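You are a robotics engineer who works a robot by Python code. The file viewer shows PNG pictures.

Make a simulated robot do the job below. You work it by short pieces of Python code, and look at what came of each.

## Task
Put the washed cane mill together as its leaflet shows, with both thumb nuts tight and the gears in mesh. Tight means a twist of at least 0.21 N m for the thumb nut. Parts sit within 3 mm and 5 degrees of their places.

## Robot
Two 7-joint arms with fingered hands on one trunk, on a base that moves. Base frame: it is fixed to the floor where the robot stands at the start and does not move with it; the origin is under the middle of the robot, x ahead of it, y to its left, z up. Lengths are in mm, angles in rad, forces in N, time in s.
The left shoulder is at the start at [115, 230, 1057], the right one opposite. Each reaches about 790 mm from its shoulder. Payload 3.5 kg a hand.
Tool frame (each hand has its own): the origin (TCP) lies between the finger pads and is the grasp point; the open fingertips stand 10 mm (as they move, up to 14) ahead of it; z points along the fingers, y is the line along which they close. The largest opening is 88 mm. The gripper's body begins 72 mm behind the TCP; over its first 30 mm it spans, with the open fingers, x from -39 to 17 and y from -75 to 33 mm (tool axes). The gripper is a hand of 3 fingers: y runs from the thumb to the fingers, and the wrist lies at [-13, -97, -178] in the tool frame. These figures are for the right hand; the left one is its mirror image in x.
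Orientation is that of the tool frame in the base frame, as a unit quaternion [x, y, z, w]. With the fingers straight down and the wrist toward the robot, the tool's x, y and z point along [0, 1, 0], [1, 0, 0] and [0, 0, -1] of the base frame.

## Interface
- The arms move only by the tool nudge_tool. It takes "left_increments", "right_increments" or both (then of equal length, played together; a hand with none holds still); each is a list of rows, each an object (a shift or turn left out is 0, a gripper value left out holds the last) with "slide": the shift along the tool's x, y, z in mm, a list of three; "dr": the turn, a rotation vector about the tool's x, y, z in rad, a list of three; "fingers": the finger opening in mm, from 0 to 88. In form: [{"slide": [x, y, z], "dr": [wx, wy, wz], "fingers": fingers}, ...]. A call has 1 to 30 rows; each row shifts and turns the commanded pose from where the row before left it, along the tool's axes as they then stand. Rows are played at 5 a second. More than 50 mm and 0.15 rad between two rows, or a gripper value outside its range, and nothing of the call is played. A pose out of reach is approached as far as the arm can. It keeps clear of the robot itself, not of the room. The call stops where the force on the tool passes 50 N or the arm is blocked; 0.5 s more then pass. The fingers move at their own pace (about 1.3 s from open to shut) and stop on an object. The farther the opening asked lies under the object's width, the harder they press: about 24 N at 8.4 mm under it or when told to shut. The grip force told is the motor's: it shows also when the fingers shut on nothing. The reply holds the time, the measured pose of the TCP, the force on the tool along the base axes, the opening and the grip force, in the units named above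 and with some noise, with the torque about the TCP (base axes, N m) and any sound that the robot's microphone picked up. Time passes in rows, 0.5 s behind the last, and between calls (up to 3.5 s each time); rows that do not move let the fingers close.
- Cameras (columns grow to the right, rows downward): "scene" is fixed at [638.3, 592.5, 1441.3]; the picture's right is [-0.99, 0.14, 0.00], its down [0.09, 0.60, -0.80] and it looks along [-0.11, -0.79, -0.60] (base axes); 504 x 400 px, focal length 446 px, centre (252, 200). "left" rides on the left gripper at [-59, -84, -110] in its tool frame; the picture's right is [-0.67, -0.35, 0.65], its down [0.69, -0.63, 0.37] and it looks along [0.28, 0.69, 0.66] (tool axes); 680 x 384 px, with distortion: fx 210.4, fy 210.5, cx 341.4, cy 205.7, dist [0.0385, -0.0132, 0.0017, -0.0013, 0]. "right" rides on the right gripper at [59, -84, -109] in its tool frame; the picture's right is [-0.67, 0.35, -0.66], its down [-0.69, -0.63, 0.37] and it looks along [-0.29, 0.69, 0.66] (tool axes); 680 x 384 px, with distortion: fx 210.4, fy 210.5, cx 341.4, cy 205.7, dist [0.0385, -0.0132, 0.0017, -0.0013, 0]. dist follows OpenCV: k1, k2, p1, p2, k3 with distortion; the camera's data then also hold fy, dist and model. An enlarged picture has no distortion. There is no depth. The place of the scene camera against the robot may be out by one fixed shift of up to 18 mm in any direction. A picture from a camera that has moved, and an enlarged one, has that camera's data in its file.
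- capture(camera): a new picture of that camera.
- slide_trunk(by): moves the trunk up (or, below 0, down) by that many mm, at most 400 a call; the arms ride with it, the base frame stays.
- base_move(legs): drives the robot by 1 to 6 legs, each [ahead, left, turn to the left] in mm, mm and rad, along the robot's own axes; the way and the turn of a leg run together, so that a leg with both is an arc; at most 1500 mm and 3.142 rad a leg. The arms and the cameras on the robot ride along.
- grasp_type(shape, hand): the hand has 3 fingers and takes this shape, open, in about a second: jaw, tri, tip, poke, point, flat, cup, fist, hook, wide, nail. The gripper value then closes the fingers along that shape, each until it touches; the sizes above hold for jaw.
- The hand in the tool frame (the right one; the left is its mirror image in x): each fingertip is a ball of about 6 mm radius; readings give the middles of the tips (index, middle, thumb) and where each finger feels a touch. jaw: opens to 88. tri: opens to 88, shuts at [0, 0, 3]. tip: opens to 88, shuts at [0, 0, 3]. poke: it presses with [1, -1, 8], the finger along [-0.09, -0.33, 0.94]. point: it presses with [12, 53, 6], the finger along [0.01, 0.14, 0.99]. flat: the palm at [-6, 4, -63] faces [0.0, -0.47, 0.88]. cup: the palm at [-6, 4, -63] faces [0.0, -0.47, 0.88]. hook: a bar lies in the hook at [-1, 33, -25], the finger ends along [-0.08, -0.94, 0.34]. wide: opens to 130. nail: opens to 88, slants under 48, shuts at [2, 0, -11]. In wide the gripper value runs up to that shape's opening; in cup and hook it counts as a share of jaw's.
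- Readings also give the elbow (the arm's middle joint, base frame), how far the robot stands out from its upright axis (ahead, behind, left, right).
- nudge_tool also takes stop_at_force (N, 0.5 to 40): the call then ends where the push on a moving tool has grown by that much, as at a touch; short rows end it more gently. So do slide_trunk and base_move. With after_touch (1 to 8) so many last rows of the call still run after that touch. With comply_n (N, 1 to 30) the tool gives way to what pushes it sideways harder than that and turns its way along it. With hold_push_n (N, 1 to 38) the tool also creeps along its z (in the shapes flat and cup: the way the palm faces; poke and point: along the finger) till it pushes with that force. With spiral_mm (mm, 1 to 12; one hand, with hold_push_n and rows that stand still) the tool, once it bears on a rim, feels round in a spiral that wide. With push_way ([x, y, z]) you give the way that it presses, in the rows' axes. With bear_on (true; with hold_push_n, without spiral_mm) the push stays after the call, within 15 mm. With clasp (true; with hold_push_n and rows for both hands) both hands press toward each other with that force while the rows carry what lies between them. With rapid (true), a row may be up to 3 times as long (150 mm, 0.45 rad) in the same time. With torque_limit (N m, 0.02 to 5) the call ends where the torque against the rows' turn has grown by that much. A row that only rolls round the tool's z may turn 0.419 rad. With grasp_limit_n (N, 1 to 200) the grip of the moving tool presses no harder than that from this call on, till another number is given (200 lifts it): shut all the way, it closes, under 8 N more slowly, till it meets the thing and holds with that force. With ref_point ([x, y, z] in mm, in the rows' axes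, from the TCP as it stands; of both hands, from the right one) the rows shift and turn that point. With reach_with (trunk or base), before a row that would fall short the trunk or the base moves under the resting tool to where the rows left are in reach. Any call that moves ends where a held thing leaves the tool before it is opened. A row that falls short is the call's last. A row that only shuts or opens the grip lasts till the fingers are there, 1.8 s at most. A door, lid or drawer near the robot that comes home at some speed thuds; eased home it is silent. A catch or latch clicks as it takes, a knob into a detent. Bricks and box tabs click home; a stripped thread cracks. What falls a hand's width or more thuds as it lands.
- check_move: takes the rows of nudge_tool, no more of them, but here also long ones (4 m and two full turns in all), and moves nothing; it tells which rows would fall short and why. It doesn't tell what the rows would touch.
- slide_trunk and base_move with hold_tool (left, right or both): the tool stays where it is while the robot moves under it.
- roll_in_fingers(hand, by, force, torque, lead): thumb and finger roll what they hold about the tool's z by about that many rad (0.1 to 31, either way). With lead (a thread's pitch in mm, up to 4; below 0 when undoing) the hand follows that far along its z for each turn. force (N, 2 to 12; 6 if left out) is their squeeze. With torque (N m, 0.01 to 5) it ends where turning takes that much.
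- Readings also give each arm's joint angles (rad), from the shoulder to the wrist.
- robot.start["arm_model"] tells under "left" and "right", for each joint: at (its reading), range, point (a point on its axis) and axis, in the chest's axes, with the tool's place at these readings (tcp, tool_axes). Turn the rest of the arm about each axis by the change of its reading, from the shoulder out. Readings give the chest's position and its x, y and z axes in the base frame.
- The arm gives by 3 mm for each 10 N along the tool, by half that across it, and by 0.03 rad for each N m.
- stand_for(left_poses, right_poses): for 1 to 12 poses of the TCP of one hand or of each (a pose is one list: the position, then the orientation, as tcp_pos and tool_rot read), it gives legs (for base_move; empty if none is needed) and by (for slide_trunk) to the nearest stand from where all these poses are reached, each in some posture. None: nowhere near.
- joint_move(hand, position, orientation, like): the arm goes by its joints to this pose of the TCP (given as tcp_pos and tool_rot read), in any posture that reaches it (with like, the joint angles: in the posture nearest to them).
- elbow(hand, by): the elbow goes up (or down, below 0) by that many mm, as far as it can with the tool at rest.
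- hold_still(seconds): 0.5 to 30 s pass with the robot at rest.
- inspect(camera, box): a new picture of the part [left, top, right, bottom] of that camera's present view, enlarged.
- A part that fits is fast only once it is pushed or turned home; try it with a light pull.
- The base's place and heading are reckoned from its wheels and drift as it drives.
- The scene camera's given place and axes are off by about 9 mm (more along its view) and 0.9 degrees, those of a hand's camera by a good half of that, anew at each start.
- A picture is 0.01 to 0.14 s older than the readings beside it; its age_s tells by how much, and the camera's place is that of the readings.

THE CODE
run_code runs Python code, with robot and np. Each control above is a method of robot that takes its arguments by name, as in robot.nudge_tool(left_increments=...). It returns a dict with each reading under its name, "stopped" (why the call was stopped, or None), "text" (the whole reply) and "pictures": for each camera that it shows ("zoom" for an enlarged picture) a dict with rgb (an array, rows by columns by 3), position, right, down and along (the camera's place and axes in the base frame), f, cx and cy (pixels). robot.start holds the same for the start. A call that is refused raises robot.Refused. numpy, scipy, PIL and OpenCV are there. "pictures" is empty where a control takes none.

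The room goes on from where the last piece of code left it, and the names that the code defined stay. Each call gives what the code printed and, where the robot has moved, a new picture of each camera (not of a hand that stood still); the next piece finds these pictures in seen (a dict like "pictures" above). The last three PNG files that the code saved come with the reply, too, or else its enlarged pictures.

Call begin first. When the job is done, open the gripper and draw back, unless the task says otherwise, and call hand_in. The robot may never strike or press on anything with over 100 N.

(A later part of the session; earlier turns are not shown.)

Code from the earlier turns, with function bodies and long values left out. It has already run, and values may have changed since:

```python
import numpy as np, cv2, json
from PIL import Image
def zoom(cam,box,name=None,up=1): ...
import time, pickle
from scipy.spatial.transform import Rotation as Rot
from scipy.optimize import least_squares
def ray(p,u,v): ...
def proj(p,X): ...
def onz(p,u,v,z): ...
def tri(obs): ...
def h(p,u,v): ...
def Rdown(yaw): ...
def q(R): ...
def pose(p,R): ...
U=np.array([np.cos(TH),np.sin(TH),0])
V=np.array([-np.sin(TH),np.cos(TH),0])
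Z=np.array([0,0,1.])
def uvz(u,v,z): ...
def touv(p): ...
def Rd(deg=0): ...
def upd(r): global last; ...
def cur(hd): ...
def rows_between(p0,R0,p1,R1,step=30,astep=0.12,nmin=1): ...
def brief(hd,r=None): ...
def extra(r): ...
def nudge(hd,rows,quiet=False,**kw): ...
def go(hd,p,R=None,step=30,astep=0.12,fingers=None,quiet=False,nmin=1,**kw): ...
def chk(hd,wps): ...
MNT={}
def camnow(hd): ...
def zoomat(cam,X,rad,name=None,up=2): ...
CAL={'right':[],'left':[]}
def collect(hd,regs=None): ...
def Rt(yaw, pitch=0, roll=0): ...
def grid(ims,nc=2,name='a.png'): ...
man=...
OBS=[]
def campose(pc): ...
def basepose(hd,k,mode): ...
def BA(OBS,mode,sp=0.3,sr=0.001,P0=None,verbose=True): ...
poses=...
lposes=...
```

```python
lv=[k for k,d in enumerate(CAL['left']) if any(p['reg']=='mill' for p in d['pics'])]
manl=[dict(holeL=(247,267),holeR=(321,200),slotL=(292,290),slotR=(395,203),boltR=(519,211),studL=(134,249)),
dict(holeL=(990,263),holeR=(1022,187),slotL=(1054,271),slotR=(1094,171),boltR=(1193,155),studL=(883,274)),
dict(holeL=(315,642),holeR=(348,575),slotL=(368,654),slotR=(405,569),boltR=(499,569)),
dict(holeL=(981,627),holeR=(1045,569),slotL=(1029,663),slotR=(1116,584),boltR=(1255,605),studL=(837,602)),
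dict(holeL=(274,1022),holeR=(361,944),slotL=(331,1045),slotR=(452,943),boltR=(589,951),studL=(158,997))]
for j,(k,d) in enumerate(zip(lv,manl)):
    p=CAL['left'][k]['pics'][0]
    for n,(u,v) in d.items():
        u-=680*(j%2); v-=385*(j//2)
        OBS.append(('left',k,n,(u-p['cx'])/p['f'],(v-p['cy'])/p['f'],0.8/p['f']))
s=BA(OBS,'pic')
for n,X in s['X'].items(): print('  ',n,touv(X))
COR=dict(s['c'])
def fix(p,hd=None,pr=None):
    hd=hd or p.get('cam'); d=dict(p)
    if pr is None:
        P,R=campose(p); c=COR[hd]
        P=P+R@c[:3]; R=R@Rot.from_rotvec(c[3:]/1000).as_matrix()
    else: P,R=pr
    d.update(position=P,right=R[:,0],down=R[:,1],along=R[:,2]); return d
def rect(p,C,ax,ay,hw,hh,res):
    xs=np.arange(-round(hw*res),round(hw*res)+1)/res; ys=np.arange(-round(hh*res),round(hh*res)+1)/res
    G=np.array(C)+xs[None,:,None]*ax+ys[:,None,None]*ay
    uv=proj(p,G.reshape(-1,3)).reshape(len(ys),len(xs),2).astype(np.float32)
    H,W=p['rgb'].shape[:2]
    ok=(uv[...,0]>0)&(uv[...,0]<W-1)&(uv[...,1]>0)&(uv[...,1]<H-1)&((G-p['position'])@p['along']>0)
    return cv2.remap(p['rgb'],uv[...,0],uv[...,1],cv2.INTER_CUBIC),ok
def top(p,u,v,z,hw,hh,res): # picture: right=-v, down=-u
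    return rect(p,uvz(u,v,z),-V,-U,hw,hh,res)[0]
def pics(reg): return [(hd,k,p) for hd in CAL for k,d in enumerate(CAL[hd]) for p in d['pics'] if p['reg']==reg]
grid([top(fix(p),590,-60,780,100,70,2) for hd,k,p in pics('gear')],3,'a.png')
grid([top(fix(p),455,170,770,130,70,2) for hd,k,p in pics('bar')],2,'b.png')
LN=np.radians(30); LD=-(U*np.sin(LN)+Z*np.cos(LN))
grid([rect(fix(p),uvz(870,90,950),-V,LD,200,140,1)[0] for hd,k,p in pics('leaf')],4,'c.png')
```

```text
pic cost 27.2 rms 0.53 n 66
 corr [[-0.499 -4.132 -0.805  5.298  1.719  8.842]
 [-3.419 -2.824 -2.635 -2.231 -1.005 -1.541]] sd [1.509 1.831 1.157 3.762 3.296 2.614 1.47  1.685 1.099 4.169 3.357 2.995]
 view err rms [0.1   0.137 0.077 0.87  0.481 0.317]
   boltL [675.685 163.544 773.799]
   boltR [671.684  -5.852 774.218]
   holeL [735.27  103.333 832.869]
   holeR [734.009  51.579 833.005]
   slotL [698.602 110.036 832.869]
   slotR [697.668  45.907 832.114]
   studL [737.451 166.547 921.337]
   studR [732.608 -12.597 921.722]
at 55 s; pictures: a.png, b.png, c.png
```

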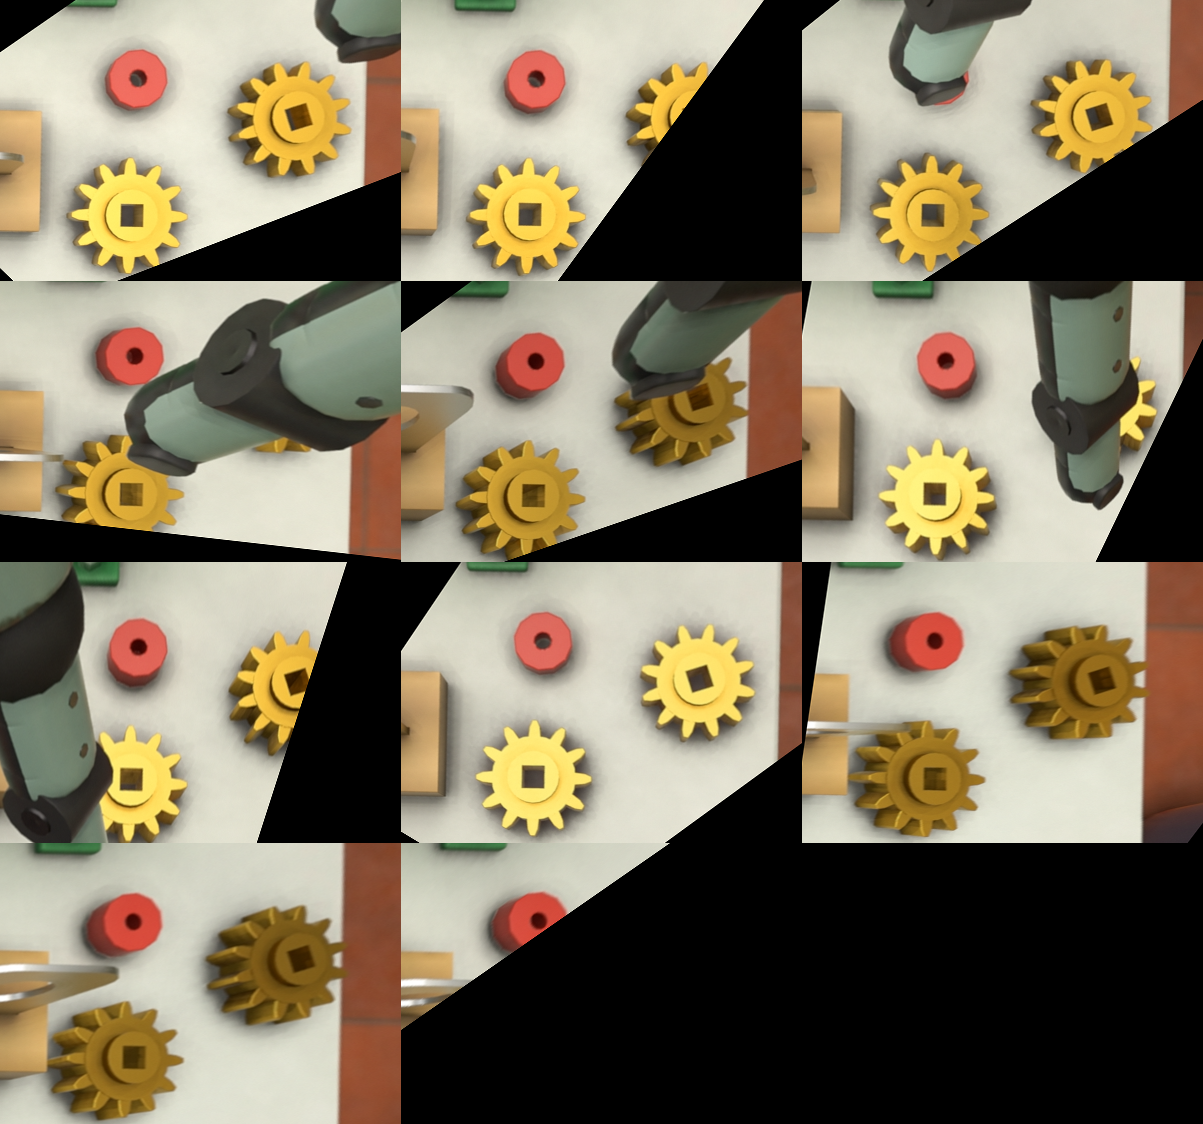

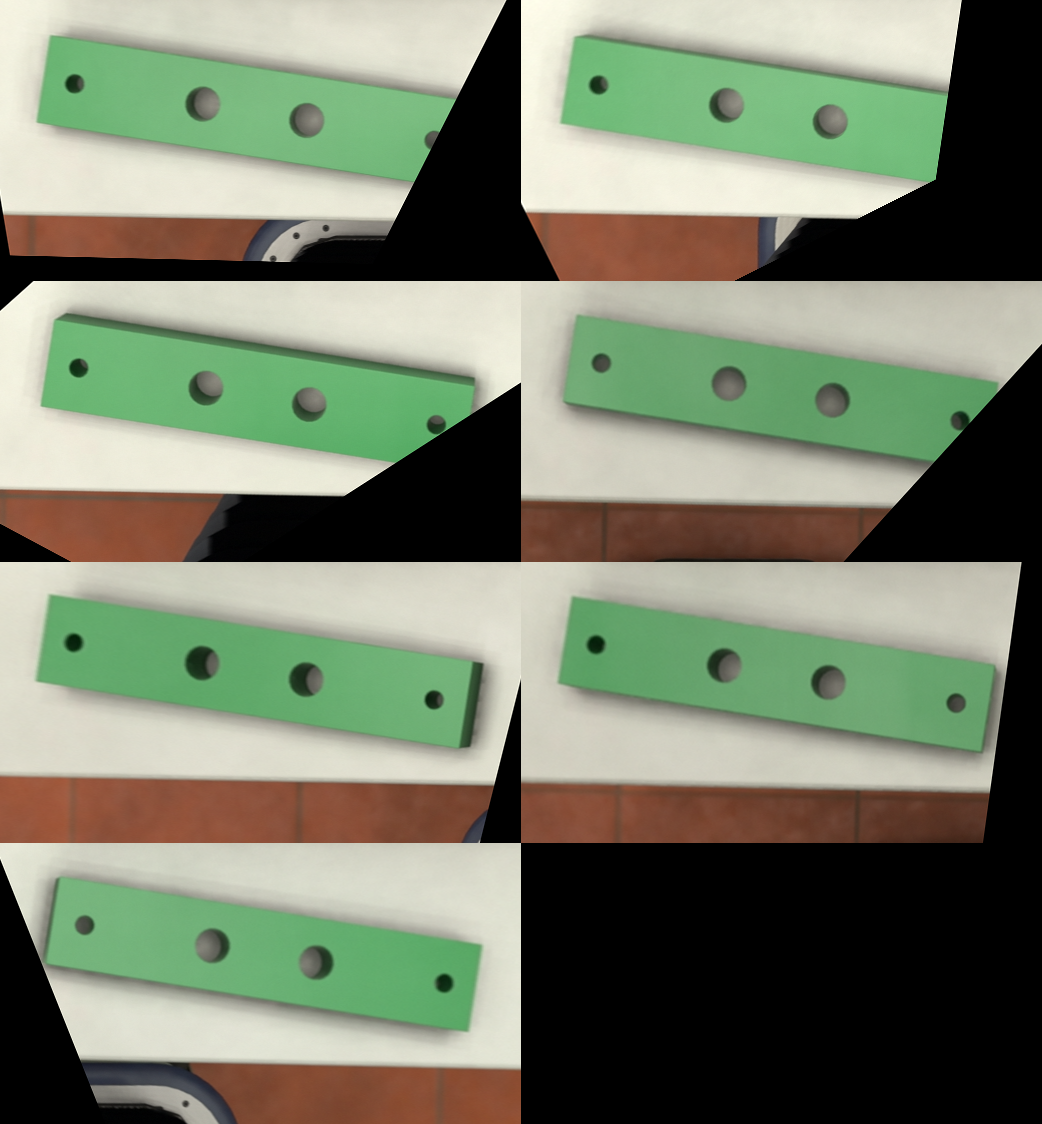

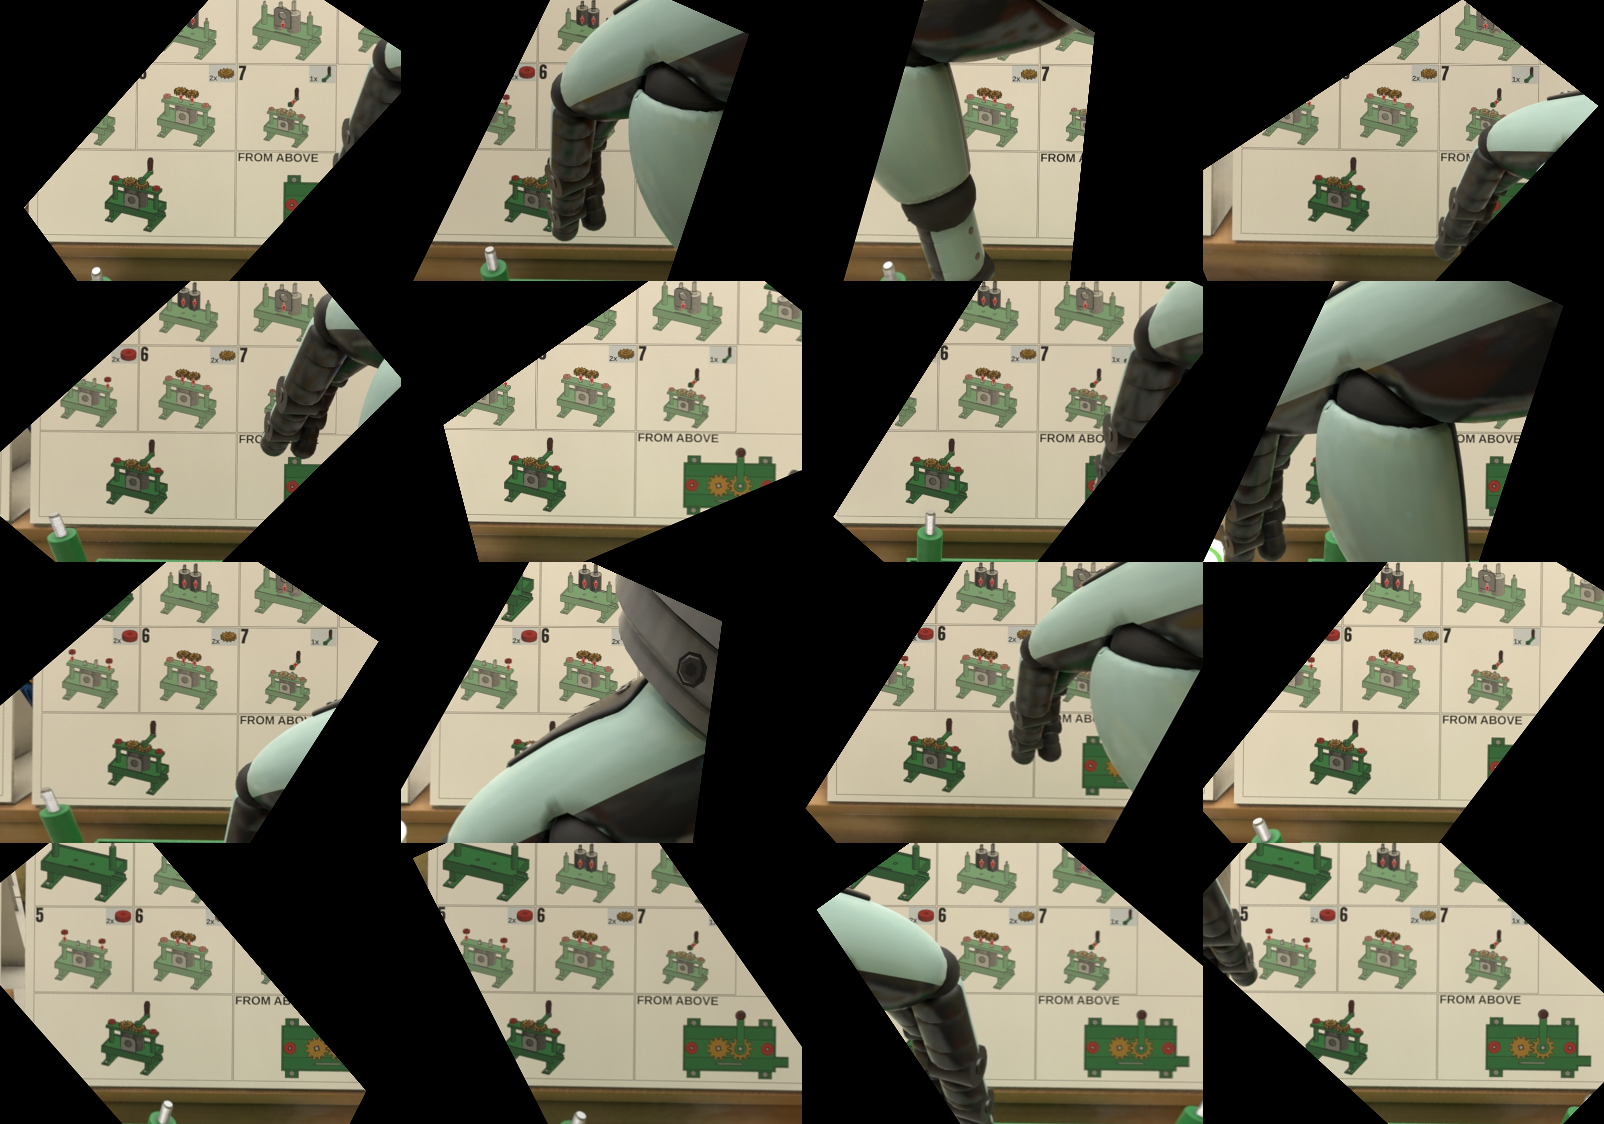

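```python
def chan(im,c):
    im=im.astype(np.float32)
    if c=='gray': return im.mean(2)
    if c=='green': return im[...,1]-0.5*(im[...,0]+im[...,2])
    if c=='red': return im[...,0]-0.5*(im[...,1]+im[...,2])
FE={}
for n,(x,y) in dict(a=(135,195),b=(252,158),c=(185,115),d=(285,125),e=(232,74),f=(135,74),g=(85,115),h=(285,25),i=(185,25),j=(335,205),k=(292,200),l=(300,158),m=(328,76)).items():
    FE['lf'+n]=dict(C=uvz(870,90,950)-V*(x-200)+LD*(y-140),ax=-V,ay=LD,h=16,ch='gray')
for n in('holeL','holeR'): FE[n+'_']=dict(C=s['X'][n],ax=-V,ay=-U,h=10,ch='green')
for n in('slotL','slotR'): FE[n+'_']=dict(C=s['X'][n],ax=-V,ay=-U,h=7,ch='green')
for n,(x,y,hh) in dict(barL=(76,83,8),barl=(204,103,12),barr=(308,119,12),barR=(436,140,8)).items():
    FE[n]=dict(C=uvz(455-(y-140)/2,170-(x-260)/2,771),ax=-V,ay=-U,h=hh,ch='green')
FE['nut1']=dict(C=uvz(590-(78-140)/2,-60-(138-200)/2,776),ax=-V,ay=-U,h=8,ch='red')
def allpics(): return [(hd,k,p) for hd in CAL for k,d in enumerate(CAL[hd]) for p in d['pics']]
def subpix(m):
    j,i=np.unravel_index(m.argmax(),m.shape)
    if not(0<j<m.shape[0]-1 and 0<i<m.shape[1]-1): return None
    dx=0.5*(m[j,i-1]-m[j,i+1])/(m[j,i-1]-2*m[j,i]+m[j,i+1]); dy=0.5*(m[j-1,i]-m[j+1,i])/(m[j-1,i]-2*m[j,i]+m[j+1,i])
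    return i+dx,j+dy,m[j,i]
def match(FE,cams=None,sr=7,res=3):
    out=[]
    for n,f in FE.items():
        c=[]
        for hd,k,p in allpics():
            pf=fix(p,hd,cams.get((hd,k)) if cams else None)
            im,ok=rect(pf,f['C'],f['ax'],f['ay'],f['h']+sr,f['h']+sr,res)
            if ok.mean()<0.93: continue
            c.append((hd,k,p,pf,cv2.GaussianBlur(chan(im,f['ch']),(0,0),1.0)))
        if len(c)<3: continue
        m=sr*res
        if 'T' not in f:
            sc=[sum(cv2.matchTemplate(b[4],a[4][m:-m,m:-m],cv2.TM_CCOEFF_NORMED).max()>0.85 for b in c) +0.001*a[4][m:-m,m:-m].std() for a in c]
            f['T']=c[int(np.argmax(sc))][4][m:-m,m:-m]
        done=set()
        for hd,k,p,pf,im in c:
            sp=subpix(cv2.matchTemplate(im,f['T'],cv2.TM_CCOEFF_NORMED))
            if sp is None or sp[2]<0.85 or (hd,k) in done: continue
            done.add((hd,k))
            X=f['C']+f['ax']*(sp[0]-m)/res+f['ay']*(sp[1]-m)/res
            u,v=proj(pf,X)[0]
            out.append((hd,k,n,(u-p['cx'])/p['f'],(v-p['cy'])/p['f'],0.4/p['f']))
        print(n,len(done),end='; ')
    print()
    from collections import Counter
    cn=Counter(o[2] for o in out)
    return [o for o in out if cn[o[2]]>=3]
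O2=match(FE)
OB=[o[:5]+(o[5]*1.5,) for o in OBS]+O2
for mode in('tcp','pic'):
    s2=BA(OB,mode,sp=0.5,sr=0.002)
for n,X in s2['X'].items(): print('  ',n,touv(X))
print(s2['e'])
```

```text
lfa 14; lfb 10; lfc 14; lfd 8; lfe 11; lff 7; lfg 3; lfh 5; lfi 6; lfj 6; lfk 11; lfl 7; lfm 4; holeL_ 14; holeR_ 14; slotL_ 15; slotR_ 14; barL 7; barl 7; barr 7; barR 3; nut1 11; 
tcp cost 128.1 rms 1.33 n 264
 corr [[ 3.427 -4.542 -0.074  2.477 -3.164  6.92 ]
 [-3.748 -4.559 -1.324 -2.892 -5.372 -6.741]] sd [0.859 0.771 0.705 1.805 1.624 1.604 0.701 0.591 0.639 1.383 1.39  1.387]
 view err rms [0.498 0.268 0.521 1.02  1.384 1.032]
pic cost 110.1 rms 1.31 n 264
 corr [[ 2.179 -2.869 -1.049  3.54  -2.676  6.054]
 [-3.416 -3.38  -2.307 -3.004 -4.025 -6.33 ]] sd [0.807 0.738 0.675 1.763 1.597 1.576 0.631 0.572 0.619 1.357 1.352 1.358]
 view err rms [0.323 0.272 0.203 1.044 0.891 0.689]
   barL [481.657 262.586 772.876]
   barR [455.241  80.74  772.817]
   barl [473.528 197.04  772.406]
   barr [465.716 145.15  772.338]
   boltL [675.315 164.084 771.899]
   boltR [672.159  -5.399 772.34 ]
   holeL [735.301 103.95  831.178]
   holeL_ [735.918 104.562 831.073]
   holeR [734.327  52.126 831.366]
   holeR_ [735.224  52.763 831.099]
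   lfa [845.961 159.222 898.64 ]
   lfb [863.602  39.777 932.441]
   lfc [885.437 105.472 968.181]
   lfd [879.353   5.262 960.414]
   lfe [ 905.542   58.465 1004.502]
   lff [ 907.68   158.947 1005.533]
   lfg [886.341 205.663 967.673]
   lfh [ 930.343    7.664 1048.458]
   lfi [ 930.818  103.959 1046.947]
   lfj [838.959 -44.489 892.157]
   lfk [842.169  -0.464 896.561]
   lfl [862.877  -9.438 932.597]
   lfm [ 904.198  -35.835 1004.387]
   nut1 [621.58  -29.169 774.331]
   slotL [698.518 110.576 831.294]
   slotL_ [699.033 111.156 831.055]
   slotR [697.956  46.305 830.473]
   slotR_ [696.484  48.852 831.312]
   studL [737.044 166.886 919.352]
   studR [733.155 -11.94  921.017]
[[-0.149  0.087  0.299 -1.145 -0.722 -0.693]
 [-0.035  0.016  0.035 -0.985  0.363  0.913]
 [-0.156 -0.005  0.121 -0.274  0.597 -0.136]
 [ 0.393 -0.127 -0.201  1.59  -0.211  0.098]
 [ 0.042 -0.032  0.067 -0.355 -0.316  0.07 ]
 [-0.078  0.038 -0.185  1.984  0.584 -0.206]
 [ 0.436 -0.224 -0.042  1.065 -1.099  0.165]
 [ 0.031 -0.165 -0.017 -1.608  1.183 -1.007]
 [-0.11   0.524 -0.276  1.285 -0.141  0.892]
 [ 0.601 -0.543  0.188  0.457 -0.134 -0.955]
 [-0.092  0.148  0.091  0.116 -0.342 -0.13 ]
 [-0.181  0.454  0.258  0.034  0.974  0.414]
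 [ 0.081  0.371 -0.042  0.58   0.61   0.696]
 [ 0.009 -0.22  -0.27   0.431  1.091 -0.221]
 [-0.803  0.244  0.287  0.266 -0.397 -0.615]
 [ 0.371 -0.331 -0.383 -2.076 -0.968  0.993]
 [-0.516 -0.268 -0.149 -0.349  0.985 -1.183]
 [ 0.088  0.06   0.207 -0.265 -2.338  0.962]]
at 55 s; pictures: none, as the robot has not moved
```

```python
for n in FE:
    if n in s2['X']: FE[n]['C']=s2['X'][n]
    FE[n].pop('T',None)
FE.pop('slotR_');FE.pop('slotL_')
COR=dict(s2['c'])
O2=match(FE,s2['cams'],sr=4)
OB=[o[:5]+(o[5]*1.5,) for o in OBS]+O2
s2=BA(OB,'pic',sp=0.5,sr=0.002)
rr=np.linalg.norm(s2['r'],axis=1)
print([(o[0],o[1],o[2],round(r_,1)) for o,r_ in zip(OB,rr) if r_>2.5])
OB=[o for o,r_ in zip(OB,rr) if r_<3]
for mode,sp,sr in(('tcp',1,0.003),('pic',1,0.003),('pic',0.3,0.001)):
    s2=BA(OB,mode,sp=sp,sr=sr)
for n,X in s2['X'].items(): 
    if not n.startswith('lf'): print('  ',n,touv(X))
print(s2['e'])
```

```text
lfa 14; lfb 10; lfc 14; lfd 8; lfe 11; lff 8; lfg 6; lfh 5; lfi 9; lfj 6; lfk 10; lfl 7; lfm 4; holeL_ 14; holeR_ 14; barL 7; barl 7; barr 7; barR 3; nut1 11; 
pic cost 39.6 rms 0.33 n 241
 corr [[ 2.222 -2.856 -1.123  3.726 -2.992  6.021]
 [-3.239 -3.389 -2.329 -2.839 -4.22  -6.053]] sd [0.831 0.766 0.702 1.819 1.639 1.596 0.639 0.592 0.633 1.379 1.363 1.383]
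 view err rms [0.32  0.28  0.202 1.011 0.909 0.739]
[]
tcp cost 36.4 rms 0.32 n 241
 corr [[ 3.159 -4.574 -0.19   2.799 -3.259  6.83 ]
 [-3.484 -4.716 -1.415 -2.802 -5.224 -6.485]] sd [1.36  1.191 1.121 2.564 2.326 2.26  1.098 0.958 1.026 2.073 1.996 1.985]
 view err rms [0.579 0.384 0.578 0.969 1.374 1.033]
pic cost 29.6 rms 0.31 n 241
 corr [[ 2.157 -2.758 -1.099  3.696 -2.991  5.766]
 [-3.283 -3.561 -2.301 -3.213 -4.021 -6.242]] sd [1.316 1.169 1.1   2.539 2.307 2.241 1.043 0.948 1.012 2.052 1.979 1.964]
 view err rms [0.413 0.394 0.263 0.983 0.885 0.699]
pic cost 62.2 rms 0.37 n 241
 corr [[ 2.281 -2.795 -1.123  4.075 -3.013  6.433]
 [-3.295 -3.131 -2.385 -2.43  -4.158 -5.552]] sd [0.607 0.571 0.483 1.26  1.116 1.041 0.459 0.426 0.436 0.928 0.867 0.9  ]
 view err rms [0.278 0.231 0.172 0.908 0.788 0.66 ]
   barL [481.754 262.876 773.043]
   barR [455.381  80.762 772.699]
   barl [473.566 197.252 772.505]
   barr [465.73  145.346 772.375]
   boltL [675.309 164.102 772.042]
   boltR [672.117  -5.393 772.351]
   holeL [735.259 103.929 831.261]
   holeL_ [735.886 104.499 831.158]
   holeR [734.279  52.101 831.426]
   holeR_ [735.244  52.78  831.157]
   nut1 [621.607 -29.307 774.299]
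   slotL [698.495 110.56  831.357]
   slotR [697.91   46.291 830.513]
   studL [737.083 166.776 919.317]
   studR [733.108 -12.069 920.988]
[[-0.094 -0.033  0.31  -1.143 -0.646 -0.45 ]
 [ 0.008  0.01   0.057 -0.86   0.305  0.883]
 [-0.149 -0.011  0.048  0.01   0.487 -0.308]
 [ 0.273 -0.093 -0.216  1.519 -0.303  0.09 ]
 [ 0.056 -0.039  0.086 -0.311 -0.288  0.072]
 [-0.074  0.147 -0.176  1.693  0.544 -0.109]
 [ 0.412 -0.108 -0.106  0.678 -0.951 -0.017]
 [ 0.018 -0.285 -0.118 -1.134  0.968 -1.102]
 [ 0.     0.557 -0.131  1.113 -0.1    0.584]
 [ 0.425 -0.373  0.179  0.299 -0.511 -0.901]
 [-0.149  0.05   0.113  0.009 -0.361  0.072]
 [-0.166  0.338  0.174  0.129  1.07   0.347]
 [ 0.024  0.298 -0.131  0.513  0.55   0.793]
 [-0.044 -0.088 -0.179  0.351  0.665 -0.372]
 [-0.685  0.177  0.267  0.397 -0.306 -0.308]
 [ 0.353 -0.228 -0.198 -1.943 -0.963  0.923]
 [-0.506 -0.29  -0.158 -0.208  1.181 -1.37 ]
 [ 0.159  0.076  0.214 -0.238 -1.848  0.816]]
at 55 s; pictures: none, as the robot has not moved
```

```python
COR=dict(s2['c']); CAMS=s2['cams']
def fx(hd,k,p): return fix(p,hd,CAMS.get((hd,k)))
rp=pics('roll')
grid([cv2.putText(p['rgb'].copy(),f'{i}',(5,20),0,0.7,(255,0,0),2) for i,(hd,k,p) in enumerate(rp) if i in(0,1,2,3,4,6,7,9,12,13)],2,'a.png')
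print([(i,hd,k) for i,(hd,k,p) in enumerate(rp)])
```

```text
[(0, 'right', 0), (1, 'right', 1), (2, 'right', 2), (3, 'right', 3), (4, 'right', 4), (5, 'right', 5), (6, 'right', 6), (7, 'right', 7), (8, 'right', 8), (9, 'right', 9), (10, 'right', 10), (11, 'right', 11), (12, 'left', 0), (13, 'left', 1), (14, 'left', 2), (15, 'left', 3), (16, 'left', 4), (17, 'left', 5), (18, 'left', 6)]
at 55 s; pictures: a.png
```

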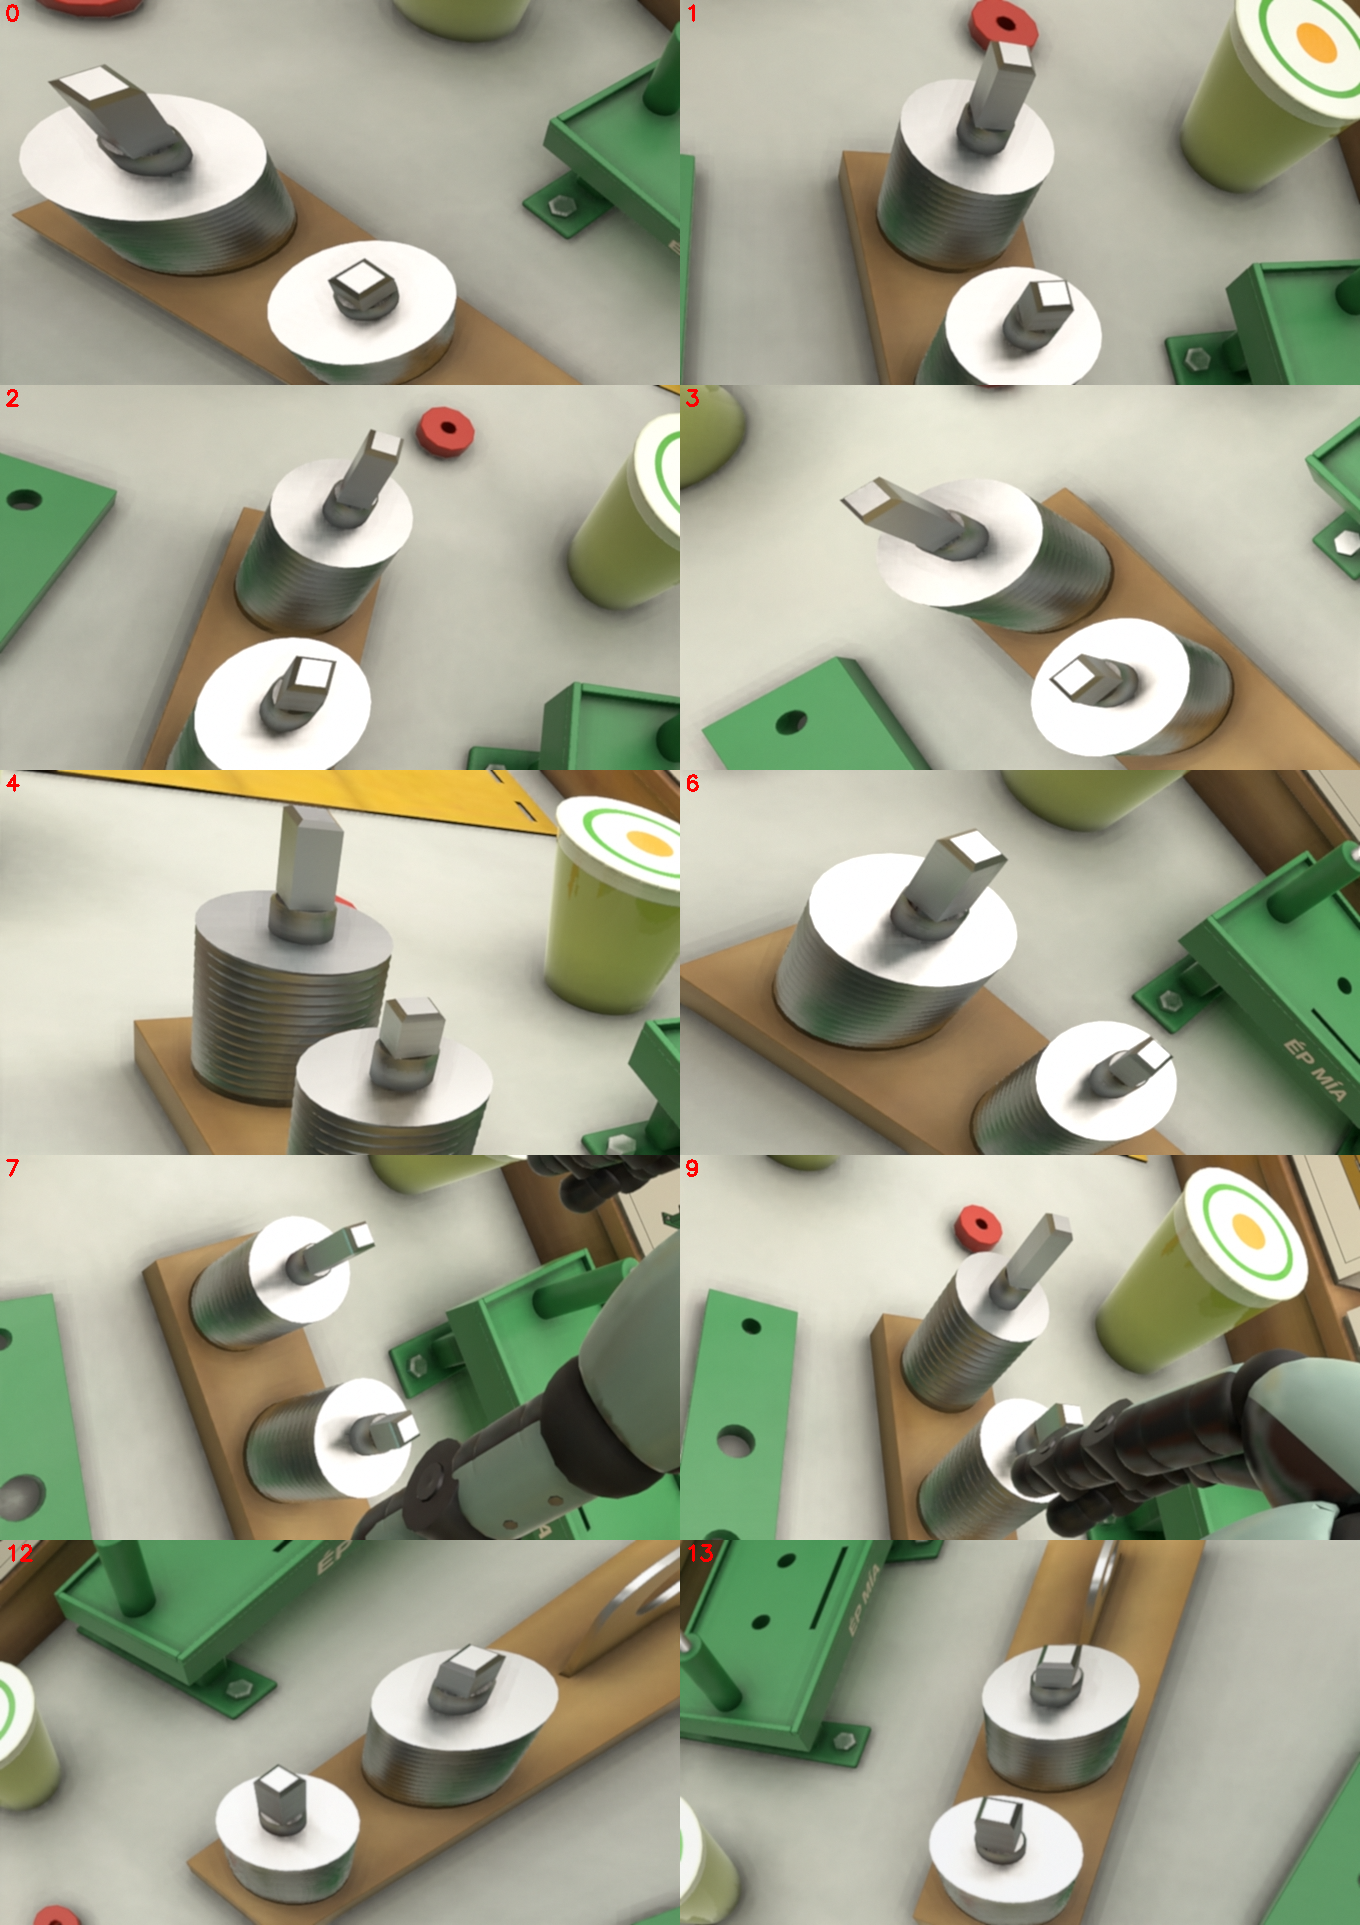

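```python
idx=(0,1,2,3,4,6,7,9,12,13)
def g(i,u,v):
    j=idx.index(i); return (fx(*rp[i]),u-680*(j%2),v-385*(j//2))
Lt=tri([g(0,94,82),g(1,1012,54),g(2,385,442),g(3,866,497),g(6,976,847),g(7,361,1234),g(12,280,1779),g(13,998,1810)])
St=tri([g(0,363,275),g(1,1053,293),g(2,315,672),g(3,1073,676),g(6,1153,1054),g(12,473,1660)])
print(touv(Lt[0]),Lt[1],touv(St[0]),St[1])
def fitcirc(obs,z0,c0,r0):
    # obs: (pic,u,v) points on a horizontal circle
    def f(x): return [np.linalg.norm((touv(onz(p,u,v,x[2]))[:2]-x[:2]))-x[3] for p,u,v in obs]
    s_=least_squares(f,[c0[0],c0[1],z0,r0]); return s_.x,np.round(s_.fun,1)
print(fitcirc([g(0,20,158),g(0,266,156),g(0,150,221),g(1,899,135),g(1,1054,152),g(1,978,194),g(2,271,518),g(2,412,518),g(2,340,567),g(4,195,922),g(4,392,945),g(4,298,974),g(6,810,905),g(6,1017,935),g(6,935,987),g(12,216,1820),g(12,359,1825),g(12,288,1871)],860,touv(Lt[0]),24))
print(fitcirc([g(0,268,310),g(0,456,296),g(0,370,240),g(0,350,365),g(3,1031,700),g(3,1189,672),g(3,1125,618),g(3,1095,756),g(4,296,1072),g(4,492,1081),g(4,390,1126),g(6,1036,1080),g(6,1176,1082),g(6,1107,1140),g(12,371,1712),g(12,557,1694),g(12,440,1750)],860,touv(St[0]),24))
def mark(im,res,step=5):
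    im=im.copy(); h,w=im.shape[:2]; cx,cy=w//2,h//2
    for k in range(-40,41):
        x=int(round(cx+k*step*res)); y=int(round(cy+k*step*res)); L=10 if k%2==0 else 5
        if 0<=x<w: cv2.line(im,(x,0),(x,L),(255,0,0),1); cv2.line(im,(x,h-1),(x,h-1-L),(255,0,0),1)
        if 0<=y<h: cv2.line(im,(0,y),(L,y),(255,0,0),1); cv2.line(im,(w-1,y),(w-1-L,y),(255,0,0),1)
    cv2.drawMarker(im,(cx,cy),(0,0,255),cv2.MARKER_CROSS,10,1)
    return im
a_=touv(Lt[0]); b_=touv(St[0])
grid([mark(top(fx(*rp[i]),*a_,12,12,12),12) for i in(0,6,7,12)]+[mark(top(fx(*rp[i]),*b_,12,12,12),12) for i in(0,1,2,3)],4,'a.png')
```

```text
[577.77  237.311 903.285] [0.2, 0.7, 0.3, 0.3, 0.5, 0.6, 0.4, 0.3] [576.868 160.693 884.488] [0.7, 0.1, 0.7, 0.4, 0.6, 0.8]
(array([577.901, 237.138, 852.585,  23.98 ]), array([-0.1, -0.2,  0. ,  0.7,  0.2,  0.1, -0.5,  0.4, -0.4, -0.1, -0.4,  0.1, -0.2,  0.3,  0.3, -0.2, -0.2,  0.1]))
(array([576.704, 160.382, 852.918,  23.994]), array([-0.2, -0. ,  0.1,  0.3,  0.1, -0.2, -0. ,  0. , -0.1, -0.2,  0. , -0.3,  0.2,  0.2,  0.2, -0.3,  0.2]))
at 55 s; pictures: a.png
```

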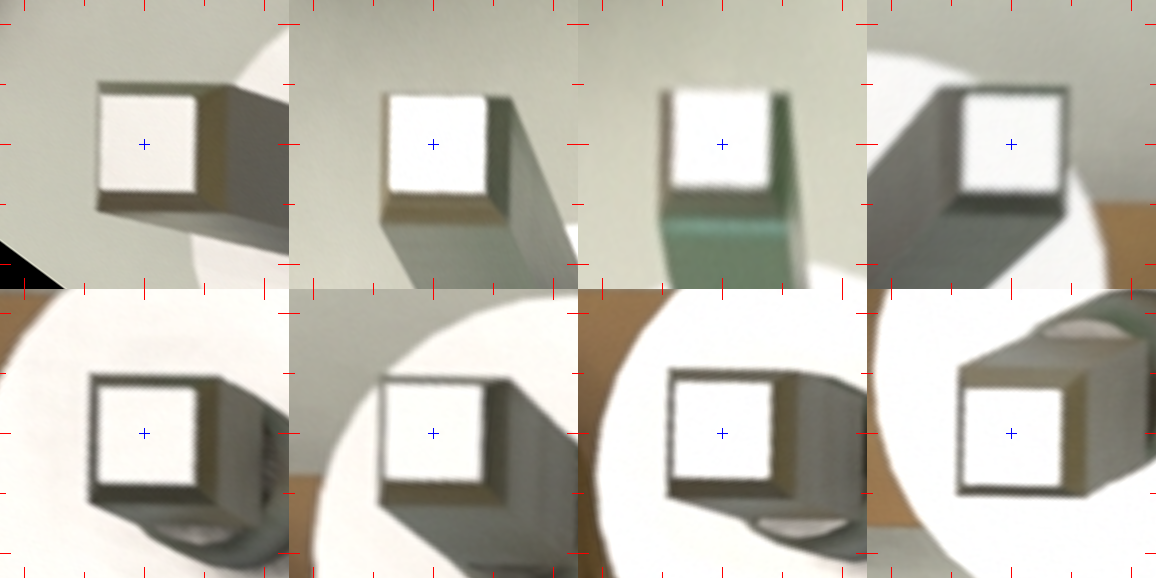

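```python
LP=np.array([X for n,X in s2['X'].items() if n.startswith('lf')]); c0=LP.mean(0); nrm=np.linalg.svd(LP-c0)[2][2]
lax=np.cross(nrm,Z); lax/=np.linalg.norm(lax); lax*=np.sign(lax@-V); lay=np.cross(nrm,lax); lay*=np.sign(-lay[2])
print(touv(nrm),touv(c0))
p=zoomat('right',s2['X']['lfj'],55); 
Image.fromarray(rect(fix(p),s2['X']['lfj']-lay*4,lax,lay,62,45,9)[0]).save('a.png')
p1=zoomat('right',uvz(577,80,810),50); p2=zoomat('left',uvz(577,80,810),50)
p3=zoomat('right',uvz(577,160,810),60); p4=zoomat('left',uvz(736,167,880),60)
grid([p1['rgb'],p2['rgb'],p3['rgb'],p4['rgb']],2,'b.png')
```

```text
[ 0.865 -0.013 -0.501] [883.313  57.874 966.132]
Traceback (most recent call last):
  File "code22", line 8, in <module>
    grid([p1['rgb'],p2['rgb'],p3['rgb'],p4['rgb']],2,'b.png')
                    ~~^^^^^^^
TypeError: 'NoneType' object is not subscriptable
at 55 s; pictures: a.png
```

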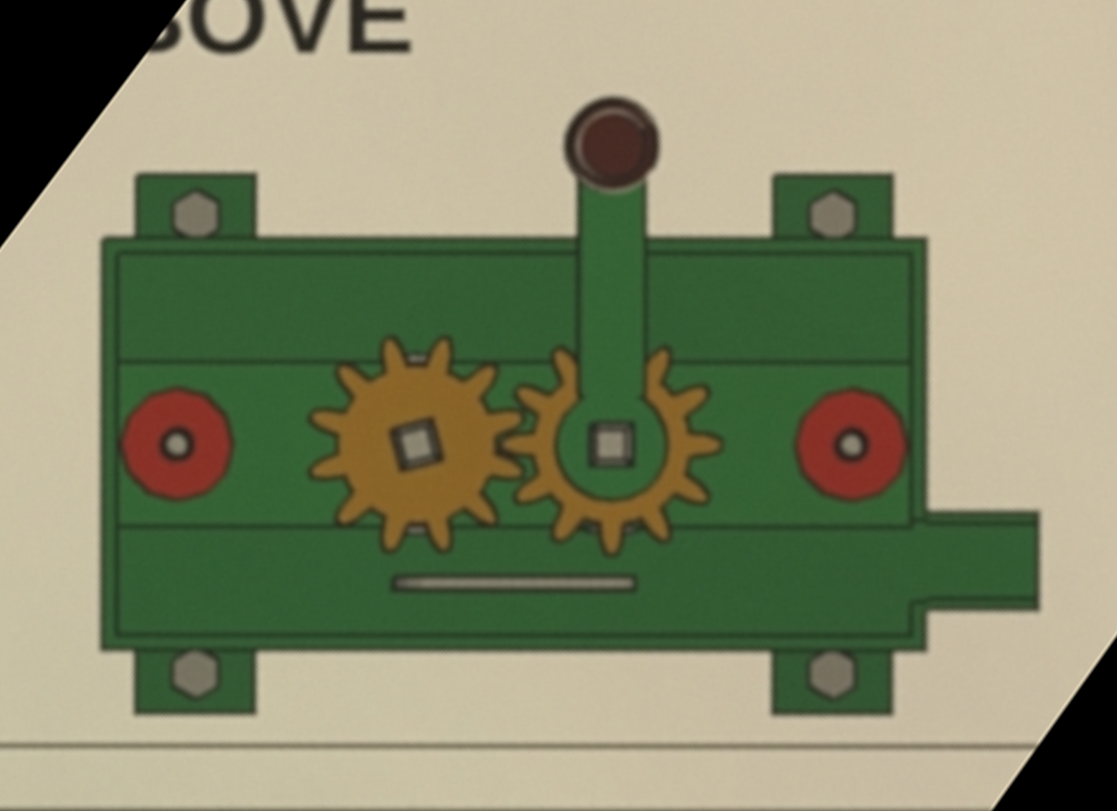

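```python
p1=zoomat('right',uvz(577,80,810),50); p3=zoomat('right',uvz(577,160,810),60); p4=zoomat('left',uvz(736,167,880),60)
gp=pics('gear'); print([(hd,k) for hd,k,p in gp])
mp=pics('mill'); print([(hd,k) for hd,k,p in mp])
go('right',uvz(470,60,930),Rt(0,-10,0)); upd(robot.hold_still(seconds=0.5))
p2=zoomat('right',uvz(577,80,810),50); p5=zoomat('right',uvz(577,160,820),70); p6=zoomat('right',uvz(735,78,860),100)
grid([p1['rgb'],p2['rgb'],p3['rgb'],p5['rgb'],p4['rgb'],p6['rgb']],2,'b.png')
```

```text
[('right', 0), ('right', 1), ('right', 3), ('right', 5), ('right', 6), ('right', 8), ('right', 9), ('right', 11), ('left', 1), ('left', 3), ('left', 6)]
[('right', 0), ('right', 1), ('right', 2), ('right', 3), ('right', 4), ('right', 5), ('right', 6), ('right', 7), ('right', 8), ('right', 9), ('right', 10), ('right', 11), ('left', 0), ('left', 1), ('left', 3), ('left', 4), ('left', 6)]
t=57.3 right uvz=[469.9  58.2 929.8] yaw=-0.1 tilt=[-9.9  0.2] F=[ 0.3 -0.1 -0.1] T=[-0.02  0.03  0.03] w=87.8 ff=0.0 stop=None
   > right joints allow a turn about the tool's z of: [1.396, -2.618]
at 58 s; pictures: scene, right, b.png
```

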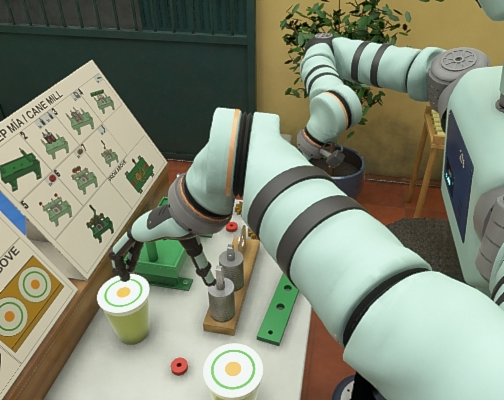

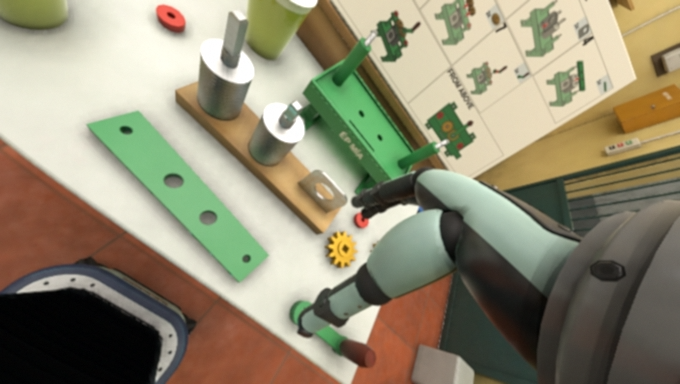

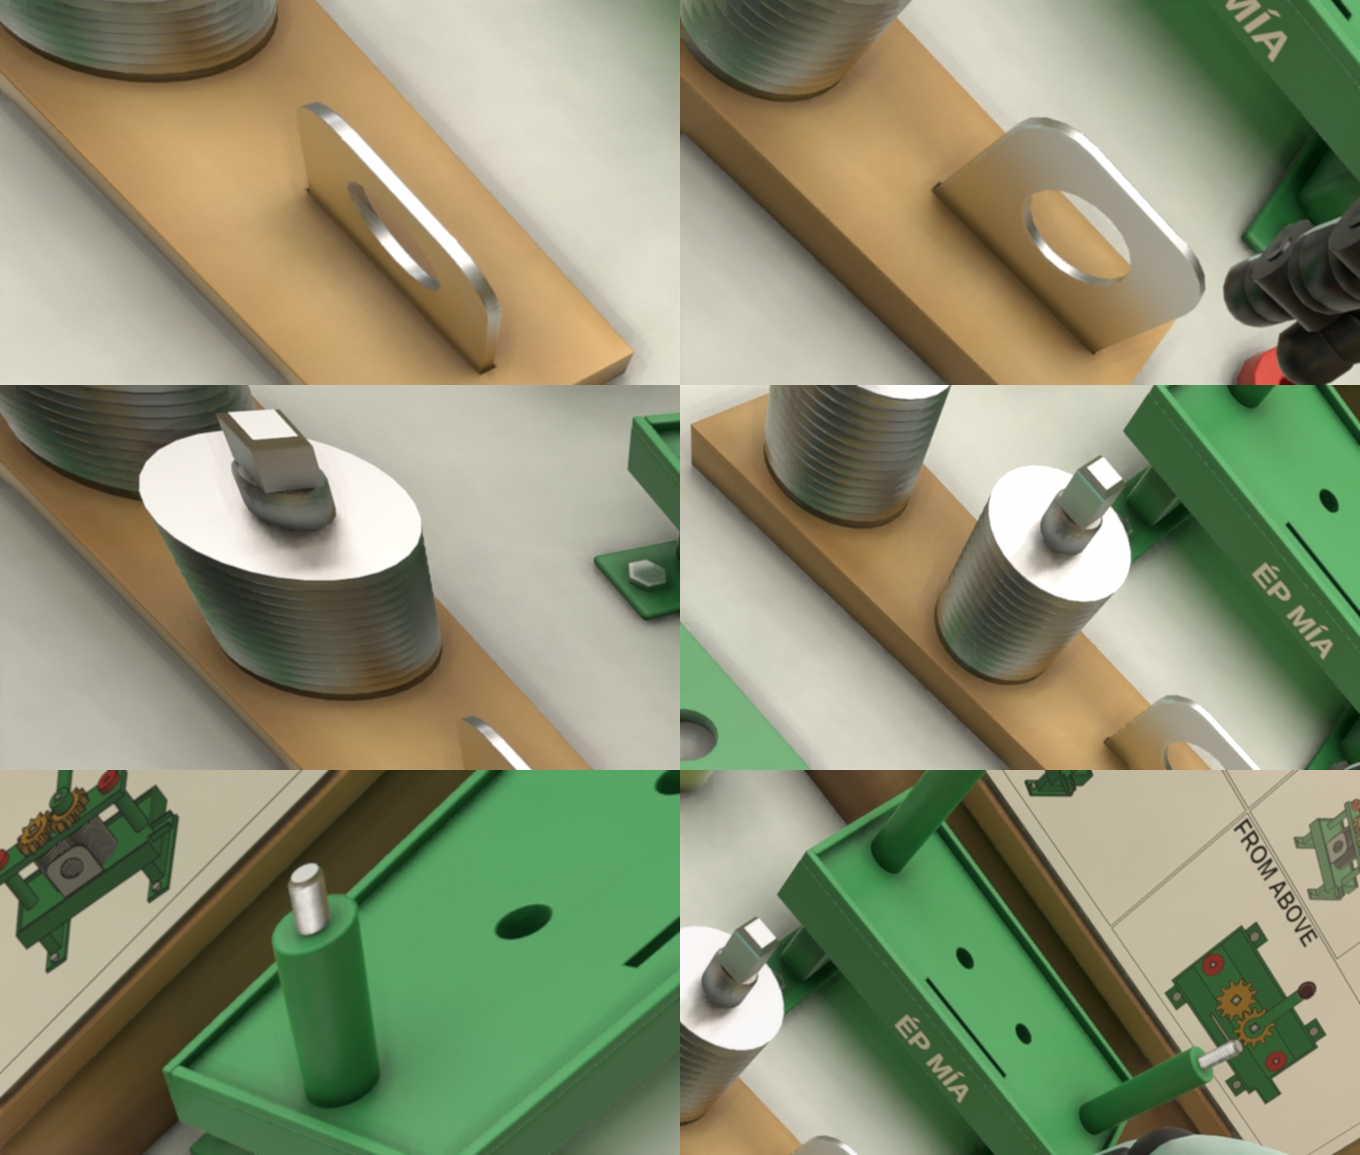

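```python
def front(p,u,v,z,hw,hh,res): return rect(p,uvz(u,v,z),-V,-Z,hw,hh,res)[0]
P1,P2,P3,P4,P5,P6=[fix(x) for x in(p1,p2,p3,p4,p5,p6)]
print(touv(tri([(P1,308,191),(P2,935-680,188)])[0]),touv(tri([(P1,486,372),(P2,1094-680,351)])[0]))
print('studR',touv(onz(P6,1238-680,1045-770,921)),'studL',touv(onz(P4,303,873-770,921)))
grid([mark(front(P2,574,78,805,45,45,6),6),mark(front(P1,574,78,805,45,45,6),6),mark(front(P5,577,160.5,835,45,65,4),4),mark(front(P6,733,-12,880,45,65,4),4)],2,'a.png')
```

```text
[574.461  99.233 783.23 ] [574.621  34.825 781.47 ]
studR [736.473 -12.449 921.   ] studL [737.754 166.868 921.   ]
at 58 s; pictures: a.png
```

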